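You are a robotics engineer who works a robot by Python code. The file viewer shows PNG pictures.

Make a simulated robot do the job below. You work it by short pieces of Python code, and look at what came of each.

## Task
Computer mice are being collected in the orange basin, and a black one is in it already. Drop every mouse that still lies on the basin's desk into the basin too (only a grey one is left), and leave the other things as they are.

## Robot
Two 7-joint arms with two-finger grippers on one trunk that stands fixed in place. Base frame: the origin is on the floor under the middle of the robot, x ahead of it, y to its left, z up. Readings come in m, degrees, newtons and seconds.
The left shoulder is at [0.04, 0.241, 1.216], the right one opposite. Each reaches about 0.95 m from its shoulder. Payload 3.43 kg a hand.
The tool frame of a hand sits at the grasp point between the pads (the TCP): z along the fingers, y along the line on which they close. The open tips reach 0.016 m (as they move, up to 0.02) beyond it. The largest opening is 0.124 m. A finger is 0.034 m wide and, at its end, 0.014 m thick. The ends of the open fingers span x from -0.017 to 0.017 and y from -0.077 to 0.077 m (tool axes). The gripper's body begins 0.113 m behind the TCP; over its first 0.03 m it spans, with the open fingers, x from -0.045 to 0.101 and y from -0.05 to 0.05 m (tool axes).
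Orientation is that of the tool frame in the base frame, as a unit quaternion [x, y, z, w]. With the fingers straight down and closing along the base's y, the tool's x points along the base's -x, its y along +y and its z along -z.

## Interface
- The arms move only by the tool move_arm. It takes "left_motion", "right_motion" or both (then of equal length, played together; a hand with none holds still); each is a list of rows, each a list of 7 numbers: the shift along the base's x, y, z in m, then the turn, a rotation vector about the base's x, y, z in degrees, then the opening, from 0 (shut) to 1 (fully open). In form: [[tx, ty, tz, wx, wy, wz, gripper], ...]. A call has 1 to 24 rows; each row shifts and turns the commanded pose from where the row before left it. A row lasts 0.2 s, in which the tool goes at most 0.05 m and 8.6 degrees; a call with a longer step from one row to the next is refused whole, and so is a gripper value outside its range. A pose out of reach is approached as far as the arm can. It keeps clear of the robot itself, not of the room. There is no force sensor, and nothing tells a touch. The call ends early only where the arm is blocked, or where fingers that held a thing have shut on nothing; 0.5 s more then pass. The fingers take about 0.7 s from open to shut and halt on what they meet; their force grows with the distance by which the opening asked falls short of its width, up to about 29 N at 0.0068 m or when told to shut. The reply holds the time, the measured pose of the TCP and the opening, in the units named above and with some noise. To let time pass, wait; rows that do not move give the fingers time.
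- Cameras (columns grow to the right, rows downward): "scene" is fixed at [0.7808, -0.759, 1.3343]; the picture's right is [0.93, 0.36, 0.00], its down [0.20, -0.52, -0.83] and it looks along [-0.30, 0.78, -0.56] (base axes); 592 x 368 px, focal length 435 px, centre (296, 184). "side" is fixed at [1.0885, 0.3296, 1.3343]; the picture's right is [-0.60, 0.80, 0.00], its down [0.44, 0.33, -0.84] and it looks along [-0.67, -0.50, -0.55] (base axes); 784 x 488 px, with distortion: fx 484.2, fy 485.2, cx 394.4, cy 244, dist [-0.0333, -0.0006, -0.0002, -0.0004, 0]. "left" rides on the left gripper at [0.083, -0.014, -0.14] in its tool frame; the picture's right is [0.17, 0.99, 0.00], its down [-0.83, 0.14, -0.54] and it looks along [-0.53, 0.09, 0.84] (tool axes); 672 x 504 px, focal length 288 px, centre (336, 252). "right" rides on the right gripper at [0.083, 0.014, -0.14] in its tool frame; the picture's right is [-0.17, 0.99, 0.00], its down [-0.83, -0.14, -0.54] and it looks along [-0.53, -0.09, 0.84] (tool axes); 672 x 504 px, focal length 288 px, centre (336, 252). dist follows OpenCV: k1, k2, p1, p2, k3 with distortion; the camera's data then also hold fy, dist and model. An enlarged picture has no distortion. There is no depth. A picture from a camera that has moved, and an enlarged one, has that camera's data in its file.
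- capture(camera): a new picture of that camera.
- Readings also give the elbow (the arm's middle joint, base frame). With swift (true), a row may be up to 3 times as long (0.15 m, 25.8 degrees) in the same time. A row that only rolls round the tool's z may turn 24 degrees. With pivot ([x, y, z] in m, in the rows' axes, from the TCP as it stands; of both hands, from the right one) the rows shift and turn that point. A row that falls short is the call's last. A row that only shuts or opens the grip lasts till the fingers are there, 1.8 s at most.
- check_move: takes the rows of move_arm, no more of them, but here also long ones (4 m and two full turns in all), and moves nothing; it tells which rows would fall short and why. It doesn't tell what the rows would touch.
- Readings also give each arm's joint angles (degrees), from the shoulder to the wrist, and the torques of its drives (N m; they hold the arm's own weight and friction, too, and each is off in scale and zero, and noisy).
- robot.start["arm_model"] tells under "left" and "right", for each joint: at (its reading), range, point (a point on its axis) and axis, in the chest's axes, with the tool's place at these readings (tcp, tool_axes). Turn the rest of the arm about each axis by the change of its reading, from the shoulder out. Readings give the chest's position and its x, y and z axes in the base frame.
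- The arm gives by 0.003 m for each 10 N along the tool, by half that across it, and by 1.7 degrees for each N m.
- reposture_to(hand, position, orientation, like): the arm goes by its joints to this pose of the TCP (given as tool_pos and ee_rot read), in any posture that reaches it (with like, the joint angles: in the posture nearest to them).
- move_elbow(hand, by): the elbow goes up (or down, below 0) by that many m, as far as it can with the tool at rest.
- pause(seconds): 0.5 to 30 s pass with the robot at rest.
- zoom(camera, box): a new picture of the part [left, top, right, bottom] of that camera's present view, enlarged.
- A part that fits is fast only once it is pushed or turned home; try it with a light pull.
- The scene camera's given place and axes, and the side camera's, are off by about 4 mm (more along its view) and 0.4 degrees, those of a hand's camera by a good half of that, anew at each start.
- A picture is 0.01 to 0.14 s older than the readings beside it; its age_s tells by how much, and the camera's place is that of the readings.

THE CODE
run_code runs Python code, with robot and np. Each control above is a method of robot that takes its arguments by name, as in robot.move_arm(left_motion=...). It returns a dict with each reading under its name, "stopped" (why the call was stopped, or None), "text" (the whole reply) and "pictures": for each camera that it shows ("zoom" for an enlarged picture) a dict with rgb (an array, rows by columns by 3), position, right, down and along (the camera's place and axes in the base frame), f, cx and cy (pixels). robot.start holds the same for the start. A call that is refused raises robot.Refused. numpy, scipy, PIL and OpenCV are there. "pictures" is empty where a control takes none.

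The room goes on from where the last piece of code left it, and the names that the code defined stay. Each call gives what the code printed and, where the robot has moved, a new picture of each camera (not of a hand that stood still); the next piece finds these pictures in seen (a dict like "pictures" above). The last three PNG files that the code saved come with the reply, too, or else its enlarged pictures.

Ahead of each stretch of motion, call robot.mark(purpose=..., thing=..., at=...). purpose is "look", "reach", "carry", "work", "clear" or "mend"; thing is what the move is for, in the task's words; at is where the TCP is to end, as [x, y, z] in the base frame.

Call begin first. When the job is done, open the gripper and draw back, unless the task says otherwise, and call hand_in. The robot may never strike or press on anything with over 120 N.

Request:
begin()

```text
The code runs in /workdir/runs/start0.
time_s: 0.0
left_tool_pos: [0.3948, 0.1292, 1.0731]
left_ee_rot: [0.07, 0.998, -0.001, 0.0]
left_finger_gap: 0.1242
left_joint angles: [95.2, 39.9, -77.7, 123.7, -121.8, 125.4, -146.5]
left_joint torques: [20.57, -0.13, 11.67, -1.67, -0.03, -0.17, 0.16]
left_elbow: [0.341, 0.4557, 1.2499]
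right_tool_pos: [0.3539, -0.2168, 1.1387]
right_ee_rot: [0.07, 0.998, -0.001, -0.001]
right_finger_gap: 0.1241
right_joint angles: [117.1, 55.9, -88.7, 129.2, -105.1, 122.0, -138.4]
right_joint torques: [14.53, -3.79, 7.39, -4.75, -0.06, -0.01, 0.17]
right_elbow: [0.2455, -0.5288, 1.3204]
chest position: [0.0005, 0.0004, 1.2161]
chest axes: [[1.0, 0.0, 0.0], [0.0, 1.0, 0.0], [0.0, 0.0, 1.0]]
at 0 s; pictures: scene, right, left, side
```

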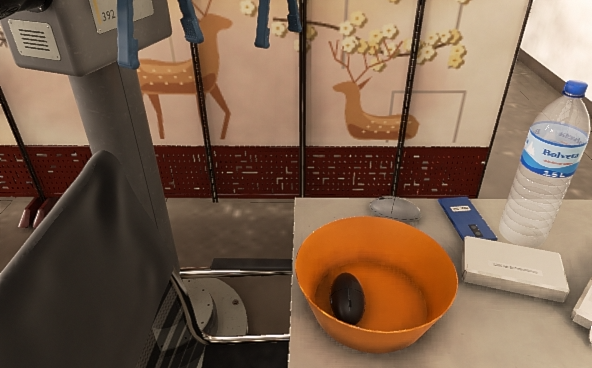

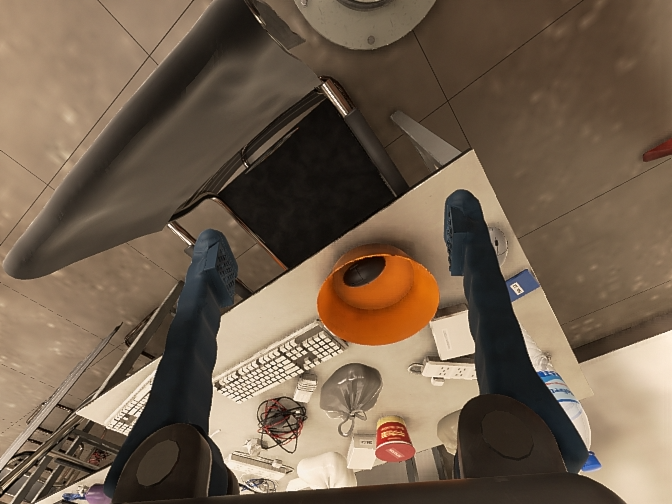

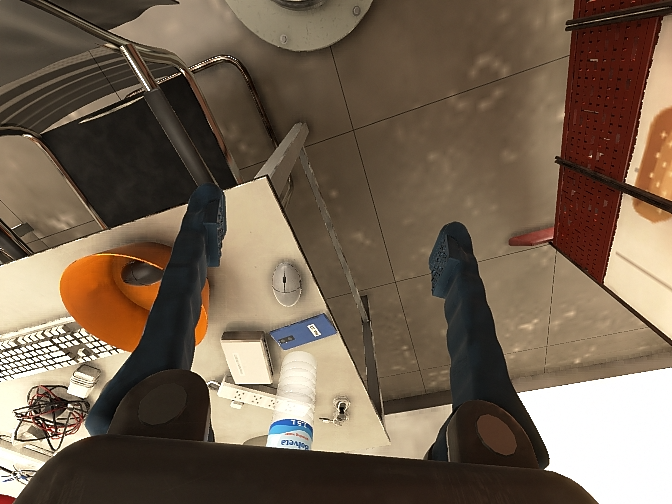

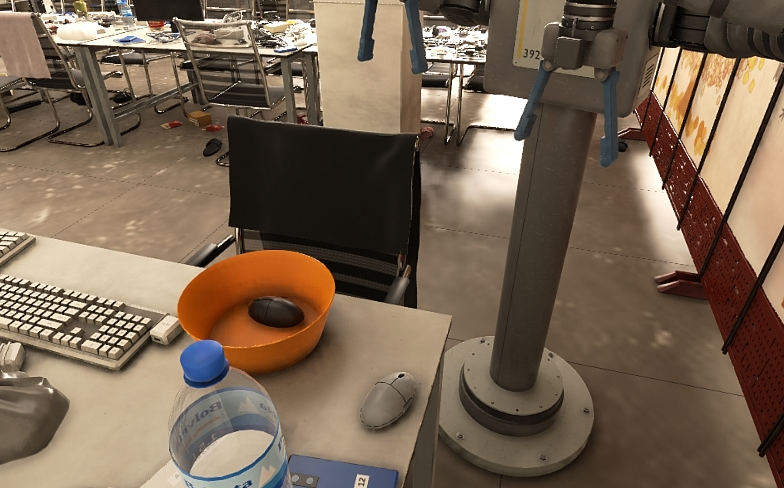

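```python
from PIL import Image
S=robot.start
P=S['pictures']
for k,v in P.items():
    print(k,{a:b for a,b in v.items() if a!='rgb'})
z1=robot.zoom(camera='side',box=[340,350,450,450])
z2=robot.zoom(camera='scene',box=[350,175,440,245])
z3=robot.zoom(camera='left',box=[245,240,330,325])
for z in (z1,z2,z3):
    print({a:b for a,b in z['pictures']['zoom'].items() if a!='rgb'}, z['pictures']['zoom']['rgb'].shape)
print(S['arm_model'])
```

```text
scene {'position': array([ 0.7808, -0.759 ,  1.3343]), 'right': array([0.934 , 0.3573, 0.    ]), 'down': array([ 0.199 , -0.5201, -0.8306]), 'along': array([-0.2968,  0.7758, -0.5569]), 'f': 434.9, 'cx': 296.0, 'cy': 184.0, 'age_s': 0.094}
right {'position': array([ 0.2757, -0.1907,  1.2791]), 'right': array([3.032e-01, 9.530e-01, 1.000e-04]), 'down': array([ 0.8022, -0.2554,  0.5396]), 'along': array([ 0.5142, -0.1635, -0.842 ]), 'f': 287.5, 'cx': 336.0, 'cy': 252.0, 'age_s': 0.091}
left {'position': array([0.3106, 0.1272, 1.213 ]), 'right': array([-0.028 ,  0.9996, -0.0014]), 'down': array([0.8427, 0.0244, 0.5378]), 'along': array([ 0.5377,  0.0139, -0.843 ]), 'f': 287.5, 'cx': 336.0, 'cy': 252.0, 'age_s': 0.09}
side {'position': array([1.0885, 0.3296, 1.3343]), 'right': array([-0.5951,  0.8036,  0.    ]), 'down': array([ 0.4393,  0.3253, -0.8374]), 'along': array([-0.6729, -0.4983, -0.5466]), 'f': 484.2, 'cx': 394.4, 'cy': 244.0, 'fy': 485.2, 'dist': array([-0.0333, -0.0006, -0.0002, -0.0004,  0.    ]), 'model': 'radial', 'age_s': 0.09}
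{'position': array([1.0885, 0.3296, 1.3343]), 'right': array([-0.5951,  0.8036,  0.    ]), 'down': array([ 0.4393,  0.3253, -0.8374]), 'along': array([-0.6729, -0.4983, -0.5466]), 'f': 2340.4, 'cx': 388.8, 'cy': -512.3, 'age_s': 0.09} (488, 784, 3)
{'position': array([ 0.7808, -0.759 ,  1.3343]), 'right': array([0.934 , 0.3573, 0.    ]), 'down': array([ 0.199 , -0.5201, -0.8306]), 'along': array([-0.2968,  0.7758, -0.5569]), 'f': 2286.1, 'cx': -224.5, 'cy': 47.3, 'age_s': 0.094} (368, 592, 3)
{'position': array([0.3106, 0.1272, 1.213 ]), 'right': array([-0.028 ,  0.9996, -0.0014]), 'down': array([0.8427, 0.0244, 0.5378]), 'along': array([ 0.5377,  0.0139, -0.843 ]), 'f': 1704.5, 'cx': 623.6, 'cy': 71.2, 'age_s': 0.09} (504, 672, 3)
{'left': {'at': [95.23, 39.86, -77.67, 123.74, -121.79, 125.36, -146.53], 'range': [[-66.0, 170.0], [-23.0, 147.0], [-147.0, 147.0], [2.0, 144.0], [-164.0, 164.0], [-164.0, 164.0], [-172.0, 172.0]], 'point': [[0.04, 0.1683, 0.0], [0.04, 0.2412, 0.0], [0.124, 0.3117, 0.0077], [0.3389, 0.4526, 0.0341], [0.3775, 0.3519, 0.0603], [0.3951, 0.1303, 0.1022], [0.395, 0.1302, 0.0472]], 'axis': [[0.0, -1.0, 0.0], [-0.0911, 0.0, 0.9958], [-0.7644, -0.6409, -0.07], [0.2253, -0.1639, -0.9604], [-0.0778, 0.9796, -0.1854], [0.5731, 0.6504, 0.4985], [0.001, 0.0017, 1.0]], 'slides': [False, False, False, False, False, False, False], 'tcp': [0.3948, 0.1299, -0.1428], 'tool_axes': [[-0.9905, 0.1378, 0.0008], [0.1378, 0.9905, -0.0018], [-0.001, -0.0017, -1.0]]}, 'right': {'at': [117.1, 55.87, -88.67, 129.16, -105.05, 121.95, -138.41], 'range': [[-66.0, 170.0], [-23.0, 147.0], [-147.0, 147.0], [2.0, 144.0], [-164.0, 164.0], [-164.0, 164.0], [-172.0, 172.0]], 'point': [[0.04, -0.1684, 0.0], [0.04, -0.2413, 0.0], [0.0949, -0.3322, 0.0281], [0.2456, -0.5269, 0.106],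 [0.2984, -0.4339, 0.1357], [0.3544, -0.2173, 0.169], [0.3545, -0.2173, 0.114]], 'axis': [[0.0, -1.0, 0.0], [0.4555, 0.0, -0.8902], [0.4995, -0.8278, 0.2556], [-0.4725, -0.013, 0.8812], [0.2476, 0.9577, 0.1469], [-0.4772, 0.7224, -0.5004], [0.0006, 0.0001, -1.0]], 'slides': [False, False, False, False, False, False, False], 'tcp': [0.3546, -0.2172, -0.076], 'tool_axes': [[-0.99, 0.1413, -0.0006], [0.1413, 0.99, 0.0002], [0.0006, 0.0001, -1.0]]}}
at 0 s; pictures: 002_zoom.png, 003_zoom.png, 004_zoom.png
```

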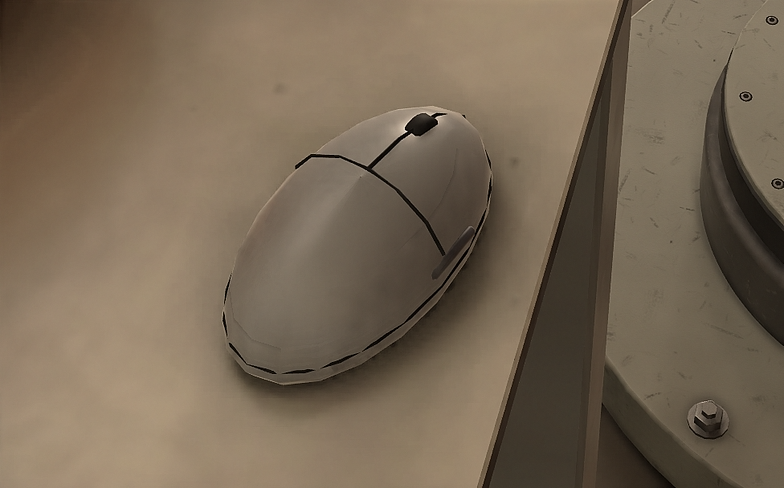

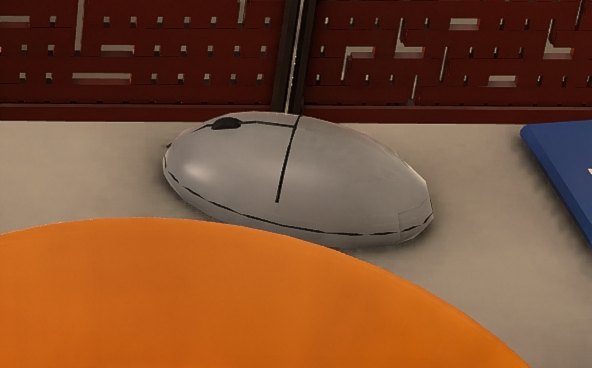

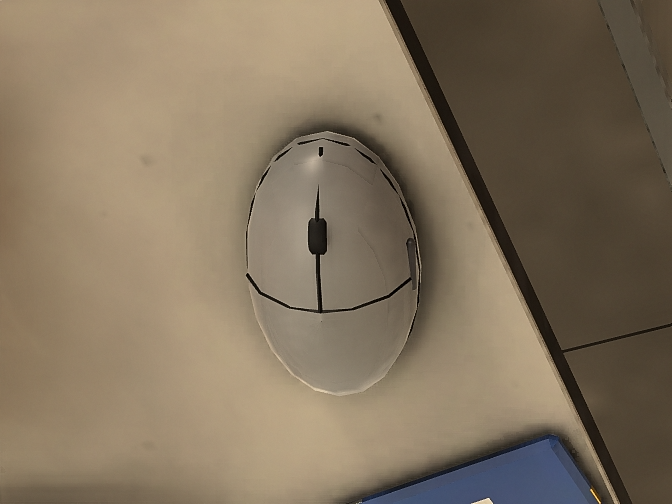

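```python
import cv2
def ray(c,u,v):
    if 'dist' in c:
        K=np.array([[c['f'],0,c['cx']],[0,c['fy'],c['cy']],[0,0,1]])
        x,y=cv2.undistortPoints(np.array([[[u,v]]],float),K,np.array(c['dist']))[0,0]
    else:
        x=(u-c['cx'])/c['f']; y=(v-c['cy'])/c['f']
    d=c['along']+x*c['right']+y*c['down']
    return np.array(c['position']),d/np.linalg.norm(d)
def tri(obs):
    A=np.zeros((3,3));b=np.zeros(3);R=[]
    for c,u,v in obs:
        o,d=ray(c,u,v);M=np.eye(3)-np.outer(d,d);A+=M;b+=M@o;R.append((o,M))
    p=np.linalg.solve(A,b)
    return p.round(4),[round(float(np.linalg.norm(M@(p-o))),4) for o,M in R]
def onz(c,u,v,z):
    o,d=ray(c,u,v);return o+d*(z-o[2])/d[2]
def proj(c,p):
    q=np.array(p)-c['position'];x=q@c['right']/(q@c['along']);y=q@c['down']/(q@c['along'])
    if 'dist' in c:
        k1,k2,p1,p2,k3=c['dist'];r2=x*x+y*y;s=1+k1*r2+k2*r2*r2
        x,y=x*s+2*p1*x*y+p2*(r2+2*x*x),y*s+p1*(r2+2*y*y)+2*p2*x*y
    return np.array([c['cx']+c['f']*x,c['cy']+c.get('fy',c['f'])*y])
Zs,Zc,Zl=[z['pictures']['zoom'] for z in (z1,z2,z3)]
print('wheel',tri([(Zs,421,123),(Zc,226,122),(Zl,317,236)]))
print('cross',tri([(Zs,369,168),(Zc,297,126),(Zl,320,312)]))
print('corner',tri([(P['side'],452,315),(P['scene'],295,198),(P['left'],268,176),(P['right'],473,149)]))
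print('phone corner',tri([(Zc,523,128),(Zl,556,435)]))
for k in P:
    Image.fromarray(P[k]['rgb']).resize((P[k]['rgb'].shape[1]*2,P[k]['rgb'].shape[0]*2),Image.LANCZOS).save(f'{k}2.png')
```

```text
wheel (array([0.6735, 0.037 , 0.7656]), [0.002, 0.0081, 0.0084])
cross (array([0.7022, 0.0372, 0.7711]), [0.0011, 0.0083, 0.0086])
corner (array([0.4746, 0.014 , 0.7316]), [0.0045, 0.0087, 0.0065, 0.0032])
phone corner (array([0.7906, 0.1174, 0.7384]), [0.0091, 0.0091])
at 0 s; pictures: right2.png, left2.png, side2.png
```

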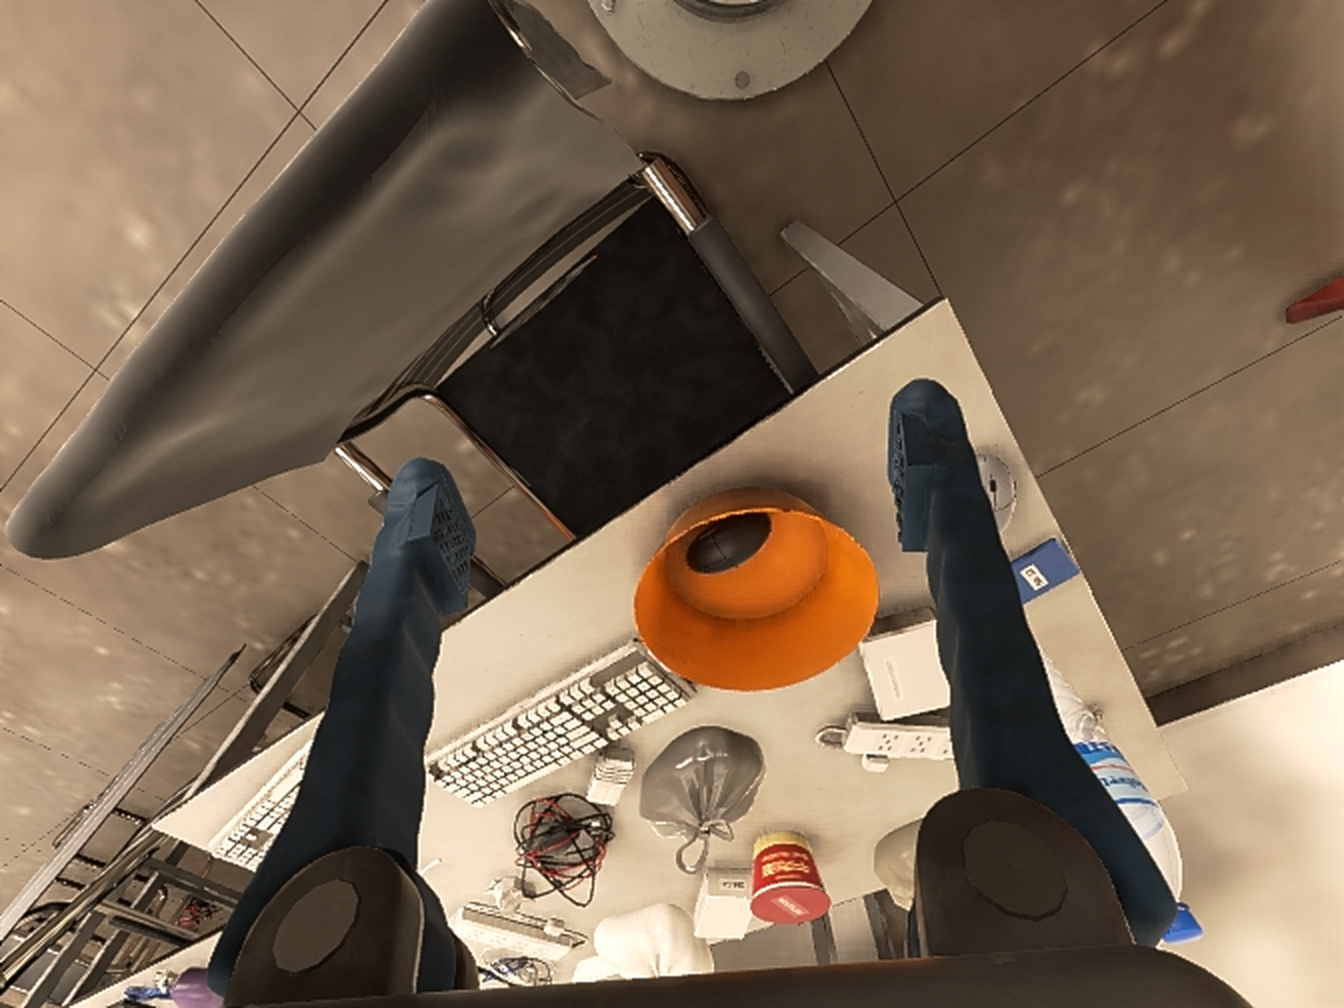

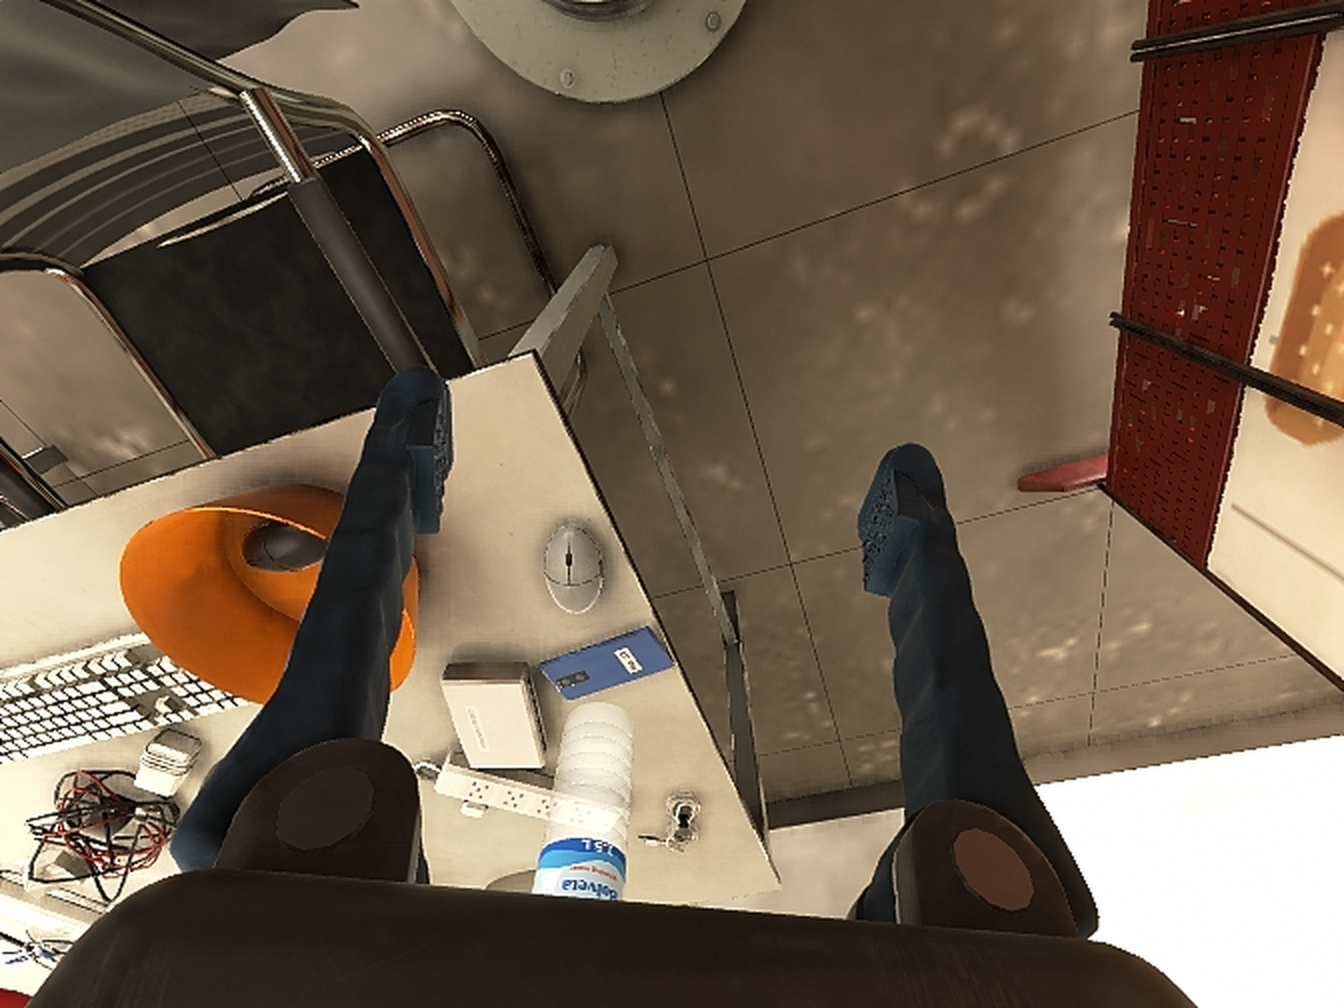

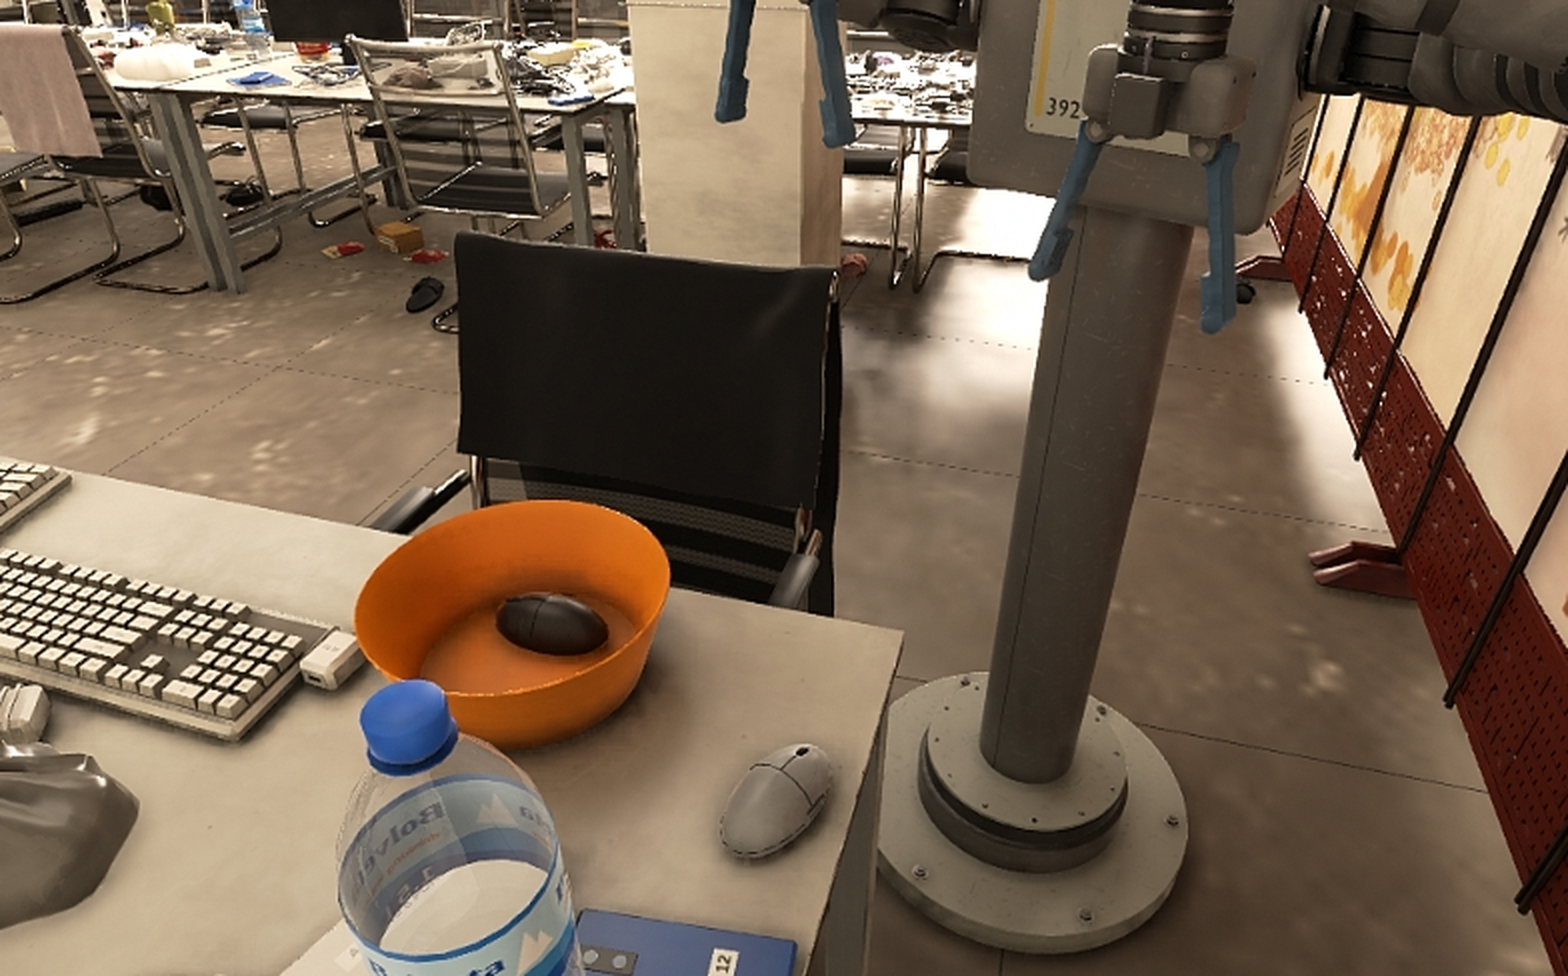

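```python
for n,a,b,c in [('wheel',(421,123),(226,122),(317,236)),('cross',(369,168),(297,126),(320,312))]:
    print(n,'s-l',tri([(Zs,*a),(Zl,*c)]),'s-c',tri([(Zs,*a),(Zc,*b)]),'c-l',tri([(Zc,*b),(Zl,*c)]))
print('cap',tri([(P['side'],202,352),(P['scene'],577,83)]))
from scipy.optimize import least_squares
rim={'side':[(177.5,305),(190,281),(215,263),(250,251.5),(285,250),(320,261),(335,285),(326,315),(295,338),(260,346.5),(230,348),(185,327)],
'scene':[(295,265),(305,238),(330,222),(365,216),(400,221),(435,241),(458,280),(450,306),(420,326),(385,331),(345,324),(310,299)],
'right':[(317,302),(325,278),(350,259),(380,254),(410,258),(432,276),(440,298),(430,322),(405,339),(372,345),(340,338),(322,320)]}
def res(x,cams):
    r=[]
    for k in cams:
        for u,v in rim[k]:
            p=onz(P[k],u,v,x[2]); r.append(np.hypot(p[0]-x[0],p[1]-x[1])-x[3])
    return r
for cams in (['side','scene','right'],['side','right'],['side','scene']):
    s=least_squares(res,[0.7,-0.2,0.83,0.12],args=(cams,));print(cams,s.x.round(4),np.std(s.fun))
print('black mouse',tri([(P['side'],276,310),(P['scene'],347,297),(P['right'],364,271)]))
# mouse outline
for z in (0.735,0.74,0.745):
  print(z,'left',[onz(Zl,u,v,z)[:2].round(4) for u,v in [(325,131),(246,260),(422,260)]], 'side',[onz(Zs,u,v,z)[:2].round(4) for u,v in [(245,370),(283,384),(415,325),(455,275),(492,180)]])
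z4=robot.zoom(camera='right',box=[190,300,470,504])
z5=robot.zoom(camera='side',box=[160,235,350,385])
z6=robot.zoom(camera='scene',box=[280,205,470,360])
```

```text
wheel s-l (array([0.67  , 0.0328, 0.7578]), [0.0003, 0.0003]) s-c (array([0.6791, 0.0395, 0.7715]), [0.0007, 0.0007]) c-l (array([0.6722, 0.0377, 0.7666]), [0.0081, 0.0081])
cross s-l (array([0.6983, 0.0331, 0.7637]), [0.0, 0.0]) s-c (array([0.7076, 0.04  , 0.777 ]), [0.0001, 0.0001]) c-l (array([0.7014, 0.0375, 0.7717]), [0.0084, 0.0084])
cap (array([0.9688, 0.0607, 1.07  ]), [0.0013, 0.0013])
['side', 'scene', 'right'] [ 0.7122 -0.2302  0.8235  0.1305] 0.003976787538123167
['side', 'right'] [ 0.7113 -0.2352  0.8194  0.1312] 0.0017024373089461298
['side', 'scene'] [ 0.7157 -0.2277  0.8259  0.13  ] 0.001551767548197173
black mouse (array([ 0.6745, -0.2463,  0.7483]), [0.001, 0.0053, 0.0054])
0.735 left [array([0.6426, 0.0342]), array([0.6996, 0.0022]), array([0.6977, 0.0652])] side [array([0.7613, 0.0342]), array([0.7584, 0.0463]), array([0.7185, 0.0655]), array([0.6964, 0.0647]), array([0.659, 0.053])]
0.74 left [array([0.6391, 0.0351]), array([0.6955, 0.0035]), array([0.6937, 0.0658])] side [array([0.7641, 0.0367]), array([0.7611, 0.0486]), array([0.7216, 0.0677]), array([0.6997, 0.0669]), array([0.6626, 0.0553])]
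0.745 left [array([0.6356, 0.0361]), array([0.6914, 0.0048]), array([0.6896, 0.0665])] side [array([0.7668, 0.0391]), array([0.7639, 0.051 ]), array([0.7247, 0.0699]), array([0.7029, 0.0691]), array([0.6662, 0.0576])]
at 0 s; pictures: 005_zoom.png, 006_zoom.png, 007_zoom.png
```

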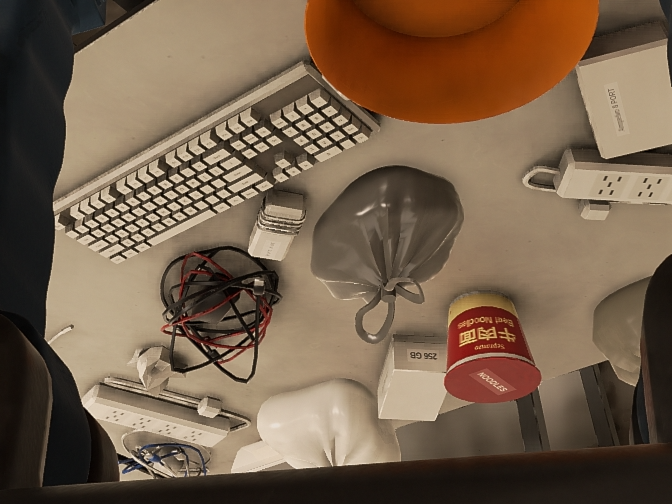

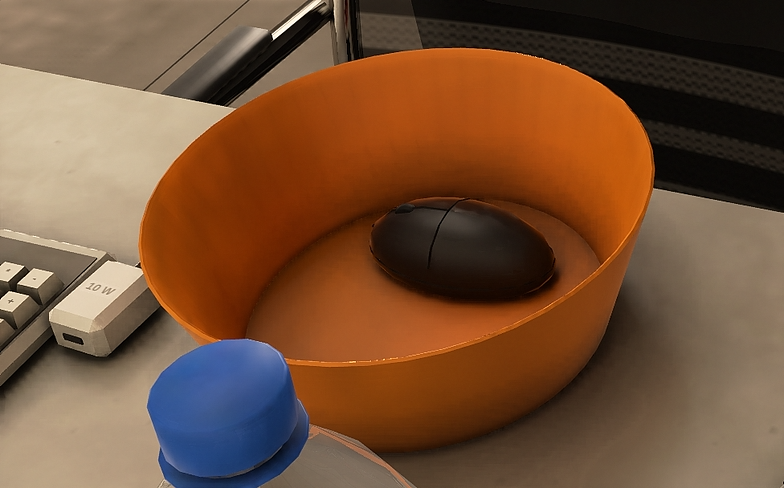

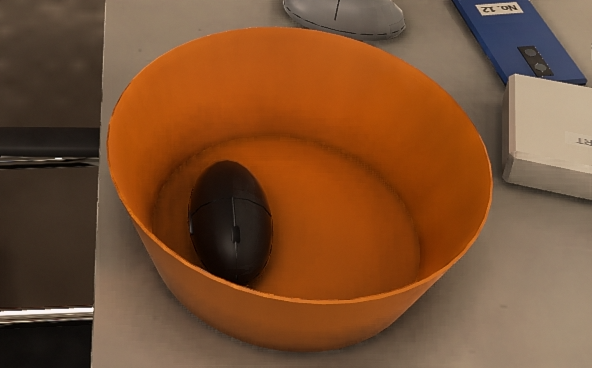

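```python
from scipy.spatial.transform import Rotation as Rot
Bs,Bc=z5['pictures']['zoom'],z6['pictures']['zoom']
def circ(c,pts,z):
    q=np.array([onz(c,u,v,z)[:2] for u,v in pts])
    s=least_squares(lambda x:np.hypot(q[:,0]-x[0],q[:,1]-x[1])-x[2],[0.7,-0.23,0.1]);return s.x.round(4),np.std(s.fun).round(4)
for z in (0.728,0.735,0.742):
    print(z,'floor side',circ(Bs,[(247,330),(262,285),(300,248),(350,220),(530,205),(570,228),(598,258)],z),'scene',circ(Bc,[(152,215),(170,172),(215,143),(270,135),(330,148),(385,183),(415,230),(421,265)],z))
print('black wheel',tri([(Bs,403,209),(Bc,237,234)]),'cross',tri([(Bs,449,210),(Bc,233,197)]))
print('black outline scene',[onz(Bc,u,v,0.757)[:2].round(4) for u,v in [(227,160),(238,286),(189,222),(272,222)]])
def Rtool(yaw,pitch,roll=0):
    R0=Rot.from_quat([0,1,0,0])
    return Rot.from_euler('z',yaw,degrees=True)*Rot.from_euler('x',roll,degrees=True)*Rot.from_euler('y',-pitch,degrees=True)*R0
print(Rtool(0,25).as_matrix().round(2))
p0=np.array(S['right_tool_pos']);R0=Rot.from_quat(S['right_ee_rot'])
def rowsto(p0,R0,wps):
    rows=[]
    for p,R,g in wps:
        rows.append([*map(float,np.array(p)-p0),*map(float,(R*R0.inv()).as_rotvec(degrees=True)),float(g)]);p0=np.array(p);R0=R
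    return rows
for pitch in (18,22,26,30):
    r=robot.check_move(right_motion=rowsto(p0,R0,[((0.665,0.034,0.84),Rtool(0,pitch),0.8),((0.70,0.034,0.748),Rtool(0,pitch),0.8),((0.69,0.02,0.88),Rtool(0,pitch),0.8),((0.73,-0.22,0.88),Rtool(-40,pitch),0.8),((0.75,-0.21,0.76),Rtool(-40,pitch),0.8)]))
    print(pitch,r['text'])
```

```text
0.728 floor side (array([ 0.7083, -0.2427,  0.0976]), np.float64(0.0009)) scene (array([ 0.7146, -0.2194,  0.0999]), np.float64(0.0009))
0.735 floor side (array([ 0.7127, -0.2361,  0.0965]), np.float64(0.0009)) scene (array([ 0.7153, -0.2256,  0.0987]), np.float64(0.0009))
0.742 floor side (array([ 0.7171, -0.2295,  0.0953]), np.float64(0.0009)) scene (array([ 0.7161, -0.2319,  0.0976]), np.float64(0.0009))
black wheel (array([ 0.6908, -0.2734,  0.7712]), [0.0002, 0.0002]) cross (array([ 0.6802, -0.2464,  0.7766]), [0.0001, 0.0001])
black outline scene [array([ 0.6622, -0.1934]), array([ 0.7007, -0.3043]), array([ 0.6532, -0.2628]), array([ 0.7091, -0.2414])]
[[-0.91  0.    0.42]
 [ 0.    1.    0.  ]
 [-0.42  0.   -0.91]]
18 every row is in reach
22 every row is in reach
26 every row is in reach
30 every row is in reach
at 0 s; pictures: scene, side
```

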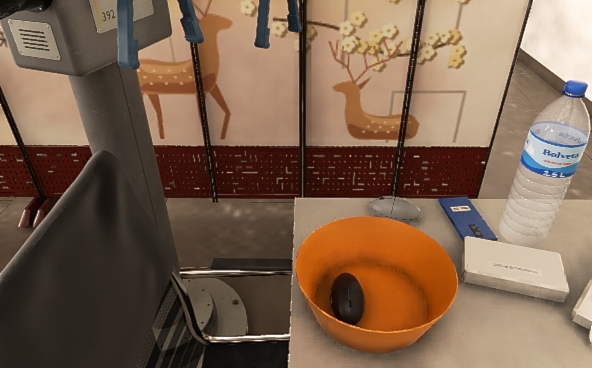

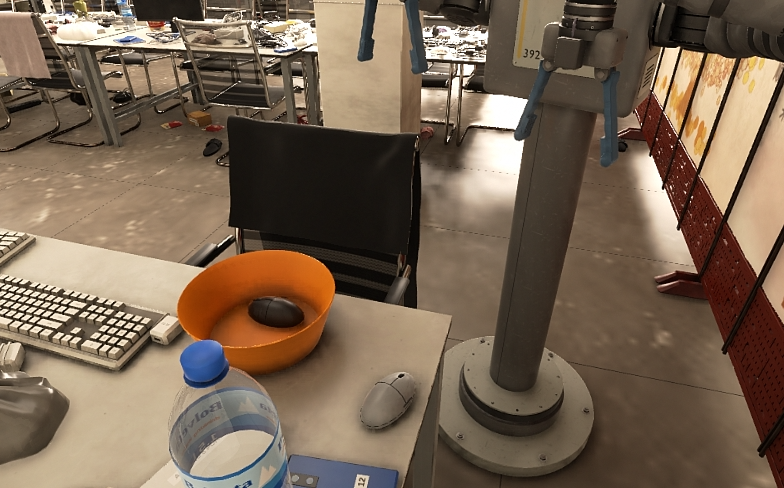

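```python
for gp,yaw,pitch,roll in [(15,-50,15,0),(18,-50,15,0),(18,-60,15,5),(18,-68,15,8),(18,-68,15,0),(18,-55,14,8)]:
    Rr=Rtool(yaw,pitch,roll)
    r=robot.check_move(right_motion=rowsto(p0,R0,[((0.67,0.034,0.85),Rtool(0,gp),0.8),((0.70,0.034,0.748),Rtool(0,gp),0.8),((0.69,0.02,0.88),Rtool(0,gp),0.8),((0.73,-0.22,0.88),Rr,0.8),((0.752,-0.22,0.765),Rr,0.8)]))
    w=np.array([0.752,-0.22,0.765])-0.245*Rr.as_matrix()[:,2]
    wg=np.array([0.70,0.034,0.748])-0.245*Rtool(0,gp).as_matrix()[:,2]
    sh=np.array([0.04,-0.241,1.216])
    print(gp,yaw,pitch,roll,Rr.as_matrix()[:,2].round(2),np.linalg.norm(wg-sh).round(3),np.linalg.norm(w-sh).round(3),r['text'])
M=S['arm_model']['right']
def fk(q):
    R=np.eye(3);t=np.zeros(3);pts=[]
    for i in range(7):
        a=np.array(M['axis'][i]);p=np.array(M['point'][i])
        pts.append(R@p+t)
        Ri=Rot.from_rotvec(a/np.linalg.norm(a)*np.radians(q[i]-M['at'][i])).as_matrix()
        t=R@(p-Ri@p)+t;R=R@Ri
    c=np.array([0,0,1.216])
    return R@np.array(M['tcp'])+t+c,R@np.array(M['tool_axes']).T,np.array(pts)+c
for e in (2,10,20,30,40,50,60):
    q=list(M['at']);q[3]=e;_,_,pts=fk(q);print(e,np.linalg.norm(pts[5]-pts[1]).round(3))
print('chair top',tri([(P['side'],417,135),(P['scene'],104,151)]),tri([(P['side'],229,118),(P['right'],10,270)]))
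```

```text
15 -50 15 0 [ 0.17 -0.2  -0.97] 0.696 0.708 right hand would fall short: row 5 (row 5: the arm is stretched; short by 0.009 m and 0.0 degrees; no clear posture reaches the last pose from here; it does with the tool turned by [19.0, -22.0, 8.0] degrees about the base axes)
18 -50 15 0 [ 0.17 -0.2  -0.97] 0.687 0.708 right hand would fall short: row 5 (row 5: the arm is stretched; short by 0.009 m and 0.0 degrees; no clear posture reaches the last pose from here; it does with the tool turned by [19.0, -22.0, 8.0] degrees about the base axes)
18 -60 15 5 [ 0.2  -0.18 -0.96] 0.687 0.7 every row is in reach
18 -68 15 8 [ 0.22 -0.19 -0.96] 0.687 0.696 every row is in reach
18 -68 15 0 [ 0.1  -0.24 -0.97] 0.687 0.725 right hand would fall short: row 5 (row 5: the arm is stretched; short by 0.048 m and 0.0 degrees; no clear posture reaches the last pose from here; it does with the tool turned by [11.0, -27.0, 8.0] degrees about the base axes)
18 -55 14 8 [ 0.25 -0.12 -0.96] 0.687 0.688 every row is in reach
2 0.7
10 0.702
20 0.699
30 0.691
40 0.678
50 0.66
60 0.637
chair top (array([ 0.22  , -0.249 ,  0.9484]), [0.0029, 0.0029]) (array([ 0.3699, -0.7304,  0.9313]), [0.0014, 0.0014])
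at 0 s; pictures: scene, side
```

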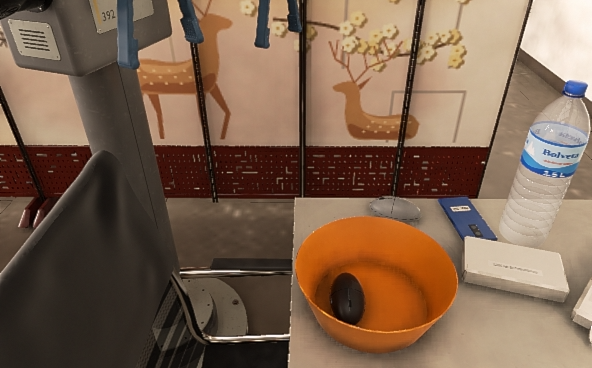

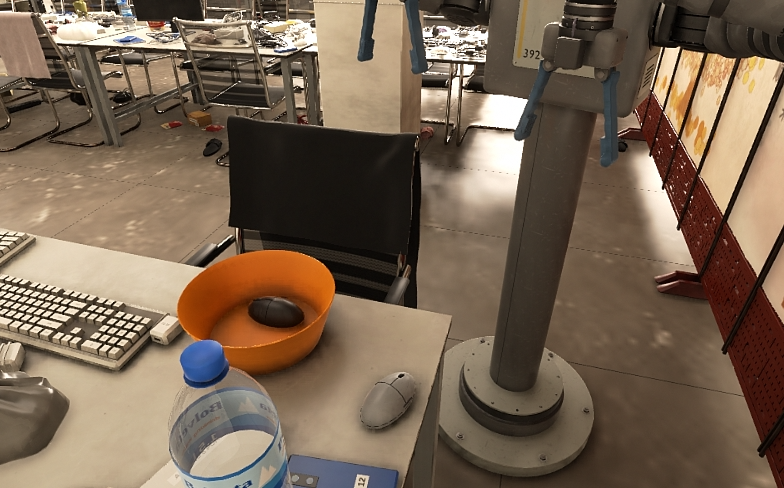

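```python
from scipy.spatial.transform import Slerp
cur={'p':p0.copy(),'R':R0,'g':1.0}
def prof(n,ramp=0.25):
    t=(np.arange(n)+0.5)/n
    v=np.minimum(1,np.minimum(t,1-t)/ramp)
    return np.cumsum(v)/v.sum()
def bez(ctrl,s):
    ctrl=np.array(ctrl,float);t=np.linspace(0,1,400)
    from scipy.special import comb
    n=len(ctrl)-1
    pts=sum(comb(n,i)*((1-t)**(n-i)*t**i)[:,None]*ctrl[i] for i in range(n+1))
    L=np.r_[0,np.cumsum(np.linalg.norm(np.diff(pts,axis=0),axis=1))]
    return np.array([np.interp(s*L[-1],L,pts[:,k]) for k in range(3)]).T
def plan(ctrl,R,g,n,ramp=0.25):
    s=prof(n,ramp);pts=bez([cur['p'],*ctrl],s)
    sl=Slerp([0,1],Rot.concatenate([cur['R'],R]))
    return [(pts[i],sl(min(1,s[i])),cur['g']+(g-cur['g'])*min(1,s[i])) for i in range(n)]
def run(wps):
    rows=rowsto(cur['p'],cur['R'],wps)
    c=robot.check_move(right_motion=rows)
    if 'every row is in reach' not in c['text']:
        print('NOT MOVED',c['text']);return None
    r=robot.move_arm(right_motion=rows)
    cur.update(p=np.array(wps[-1][0]),R=wps[-1][1],g=wps[-1][2])
    print(r['text']);return r
Rg=Rtool(0,19)
G=np.array([0.70,0.034,0.750])
pre=G-0.08*Rg.as_matrix()[:,2]
robot.mark(purpose='reach',thing='grey mouse',at=G.tolist())
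r=run(plan([pre+np.array([-0.05,-0.01,0.13]),pre],Rg,0.8,15))
```

```text
time_s: 3.5
left_tool_pos: [0.3948, 0.1292, 1.0731]
left_ee_rot: [0.07, 0.998, -0.001, 0.0]
left_finger_gap: 0.1242
left_joint angles: [95.2, 39.9, -77.7, 123.7, -121.8, 125.4, -146.5]
left_joint torques: [19.77, 1.28, 11.83, -1.39, -0.03, -0.27, 0.15]
left_elbow: [0.341, 0.4557, 1.2499]
right_tool_pos: [0.6755, 0.0345, 0.8274]
right_ee_rot: [0.0, 0.986, 0.001, 0.165]
right_finger_gap: 0.1002
right_joint angles: [80.0, 2.1, -101.3, 59.1, -132.3, 77.4, -137.4]
right_joint torques: [25.76, -0.98, 7.8, -0.93, -0.46, -0.31, 0.19]
right_elbow: [0.4004, -0.2245, 1.1485]
right joints allow a turn about the tool's z of: [320.0, -40.0]
chest position: [0.0005, 0.0005, 1.2161]
chest axes: [[1.0, 0.0, 0.0], [0.0, 1.0, -0.0001], [0.0, 0.0001, 1.0]]
at 4 s; pictures: scene, right, side
```

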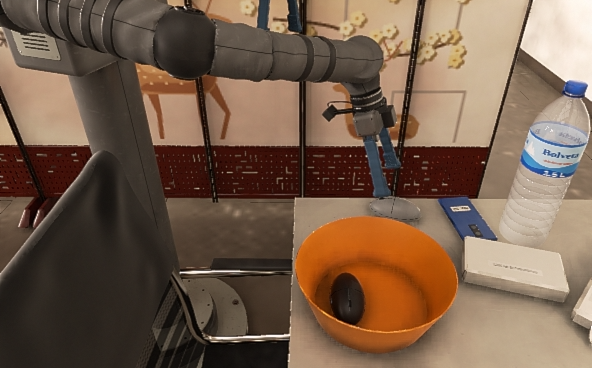

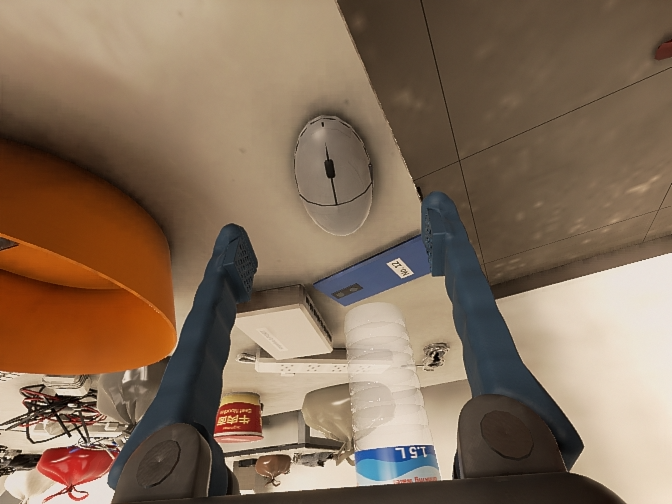

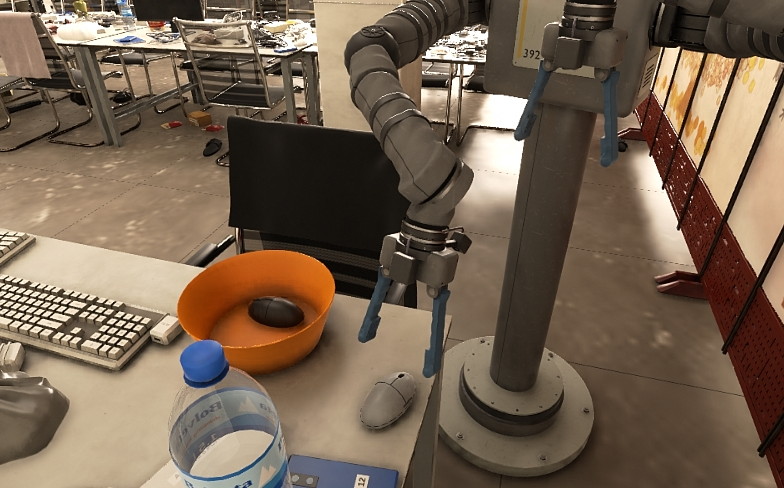

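```python
Q=dict(seen)
za=robot.zoom(camera='right',box=[260,95,410,250])['pictures']['zoom']
zb=robot.zoom(camera='side',box=[330,290,480,440])['pictures']['zoom']
zc=robot.zoom(camera='scene',box=[345,140,440,230])['pictures']['zoom']
print({a:b for a,b in za.items() if a!='rgb'})
print(cur['p'])
```

```text
{'position': array([0.5519, 0.0475, 0.9305]), 'right': array([0.154 , 0.9865, 0.0567]), 'down': array([ 0.6092, -0.1398,  0.7806]), 'along': array([ 0.778 , -0.0856, -0.6225]), 'f': 934.7, 'cx': 339.3, 'cy': 510.5, 'age_s': 0.075}
[0.67395455 0.034      0.82564149]
at 4 s; pictures: 023_zoom.png, 024_zoom.png, 025_zoom.png
```

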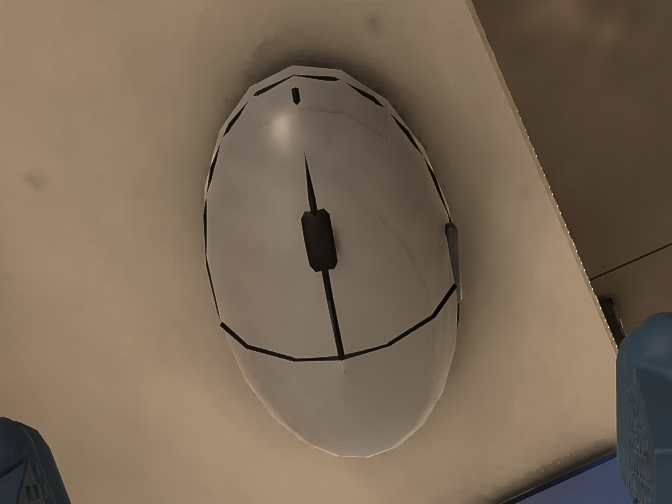

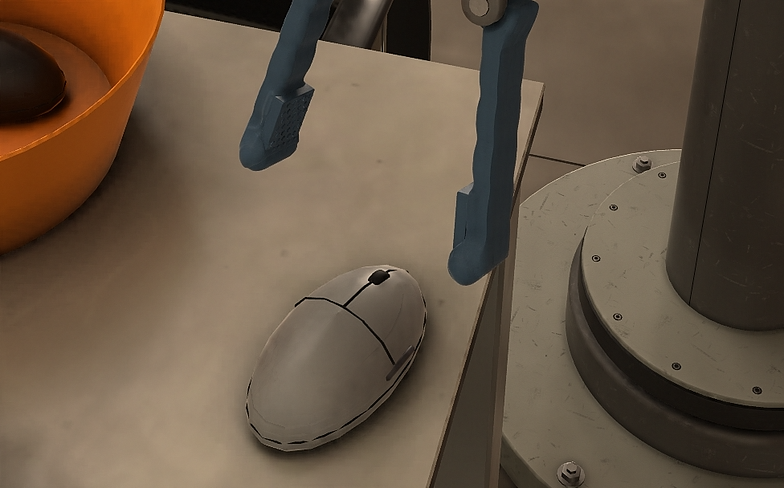

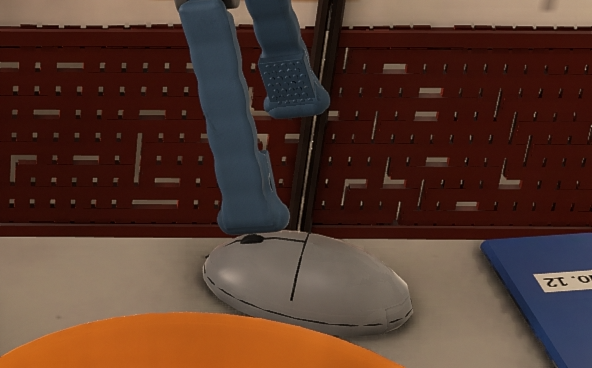

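```python
F={'wheel':[(Zs,421,123),(Zc,226,122),(Zl,317,236),(za,319,240)],
'cross':[(Zs,369,168),(Zc,297,126),(Zl,320,312),(za,342,358)],
'speck1':[(Zs,279,89),None,(Zl,146,161),(za,35,181)],
'speck2':[(Zs,515,161),None,(Zl,378,118),(za,373,22)]}
for n,o in F.items():
    print(n,'s-r',tri([o[0],o[3]]),'s-l',tri([o[0],o[2]]), 'c-r',tri([o[1],o[3]]) if o[1] else None)
tp=np.array(r['right_tool_pos']);Rm=Rot.from_quat(r['right_ee_rot']).as_matrix()
for sgn in (-1,1):
    tip=tp+Rm@np.array([0,sgn*0.057,0.017])
    print('tip',tip.round(4),proj(zb,tip).round(),proj(zc,tip).round(),proj(Q['right'],tip).round(),[proj(zb,tip+Rm[:,0]*k).round() for k in (-0.015,0.015)])
for z in (0.735,0.74,0.745):
    print(z,[onz(za,u,v,z)[:2].round(4) for u,v in [(293,66),(206,270),(457,250)]])
print([onz(za,u,v,z).round(4) for u,v,z in [(296,96,0.746),(319,240,0.761),(342,358,0.767)]])
```

```text
wheel s-r (array([0.6718, 0.034 , 0.7604]), [0.0002, 0.0002]) s-l (array([0.67  , 0.0328, 0.7578]), [0.0003, 0.0003]) c-r (array([0.6735, 0.0374, 0.7681]), [0.0066, 0.0066])
cross s-r (array([0.7003, 0.0345, 0.7666]), [0.0001, 0.0001]) s-l (array([0.6983, 0.0331, 0.7637]), [0.0, 0.0]) c-r (array([0.703 , 0.0377, 0.7726]), [0.0067, 0.0067])
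speck1 s-r (array([ 0.665 , -0.0309,  0.7282]), [0.0005, 0.0005]) s-l (array([ 0.6636, -0.0315,  0.726 ]), [0.0002, 0.0002]) c-r None
speck2 s-r (array([0.6434, 0.0518, 0.7285]), [0.0002, 0.0002]) s-l (array([0.6422, 0.0511, 0.7269]), [0.0002, 0.0002]) c-r None
tip [ 0.6811 -0.0225  0.8112] [271. 159.] [240. 243.] [247. 245.] [array([251., 169.]), array([290., 149.])]
tip [0.681  0.0915 0.8114] [475. 270.] [283. 129.] [431. 218.] [array([458., 283.]), array([492., 258.])]
0.735 [array([0.6462, 0.0342]), array([0.6928, 0.0027]), array([0.6992, 0.0657])]
0.74 [array([0.6438, 0.0345]), array([0.6892, 0.0039]), array([0.6954, 0.0652])]
0.745 [array([0.6414, 0.0348]), array([0.6856, 0.005 ]), array([0.6917, 0.0648])]
[array([0.647 , 0.0343, 0.746 ]), array([0.6713, 0.0342, 0.761 ]), array([0.7   , 0.0344, 0.767 ])]
at 4 s; pictures: none, as the robot has not moved
```

```python
G=np.array([0.697,0.034,0.7532])
robot.mark(purpose='reach',thing='grey mouse',at=[0.698,0.0345,0.755])
w=plan([G],Rg,0.8,6,ramp=0.35)+[(G,Rg,0.0)]
r=run(w)
zb=robot.zoom(camera='side',box=[320,320,470,460])
zc=robot.zoom(camera='scene',box=[345,160,440,240])
```

```text
time_s: 6.6
left_tool_pos: [0.3948, 0.1292, 1.0731]
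left_ee_rot: [0.07, 0.998, -0.001, 0.0]
left_finger_gap: 0.1242
left_joint angles: [95.2, 39.9, -77.7, 123.7, -121.8, 125.4, -146.5]
left_joint torques: [20.77, 0.21, 11.78, -1.46, -0.05, -0.11, 0.13]
left_elbow: [0.341, 0.4557, 1.2499]
right_tool_pos: [0.6988, 0.034, 0.7532]
right_ee_rot: [0.0, 0.986, 0.001, 0.165]
right_finger_gap: 0.0597
right_joint angles: [72.0, -5.6, -100.9, 39.1, -129.8, 68.3, -144.5]
right_joint torques: [26.21, -2.32, 5.5, -0.52, -0.33, -0.31, 0.17]
right_elbow: [0.382, -0.1743, 1.0967]
right joints allow a turn about the tool's z of: [330.0, -30.0]
chest position: [0.0005, 0.0004, 1.2161]
chest axes: [[1.0, 0.0, 0.0], [0.0, 1.0, 0.0], [0.0, 0.0, 1.0]]
at 7 s; pictures: scene, right, side, 028_zoom.png, 029_zoom.png
```

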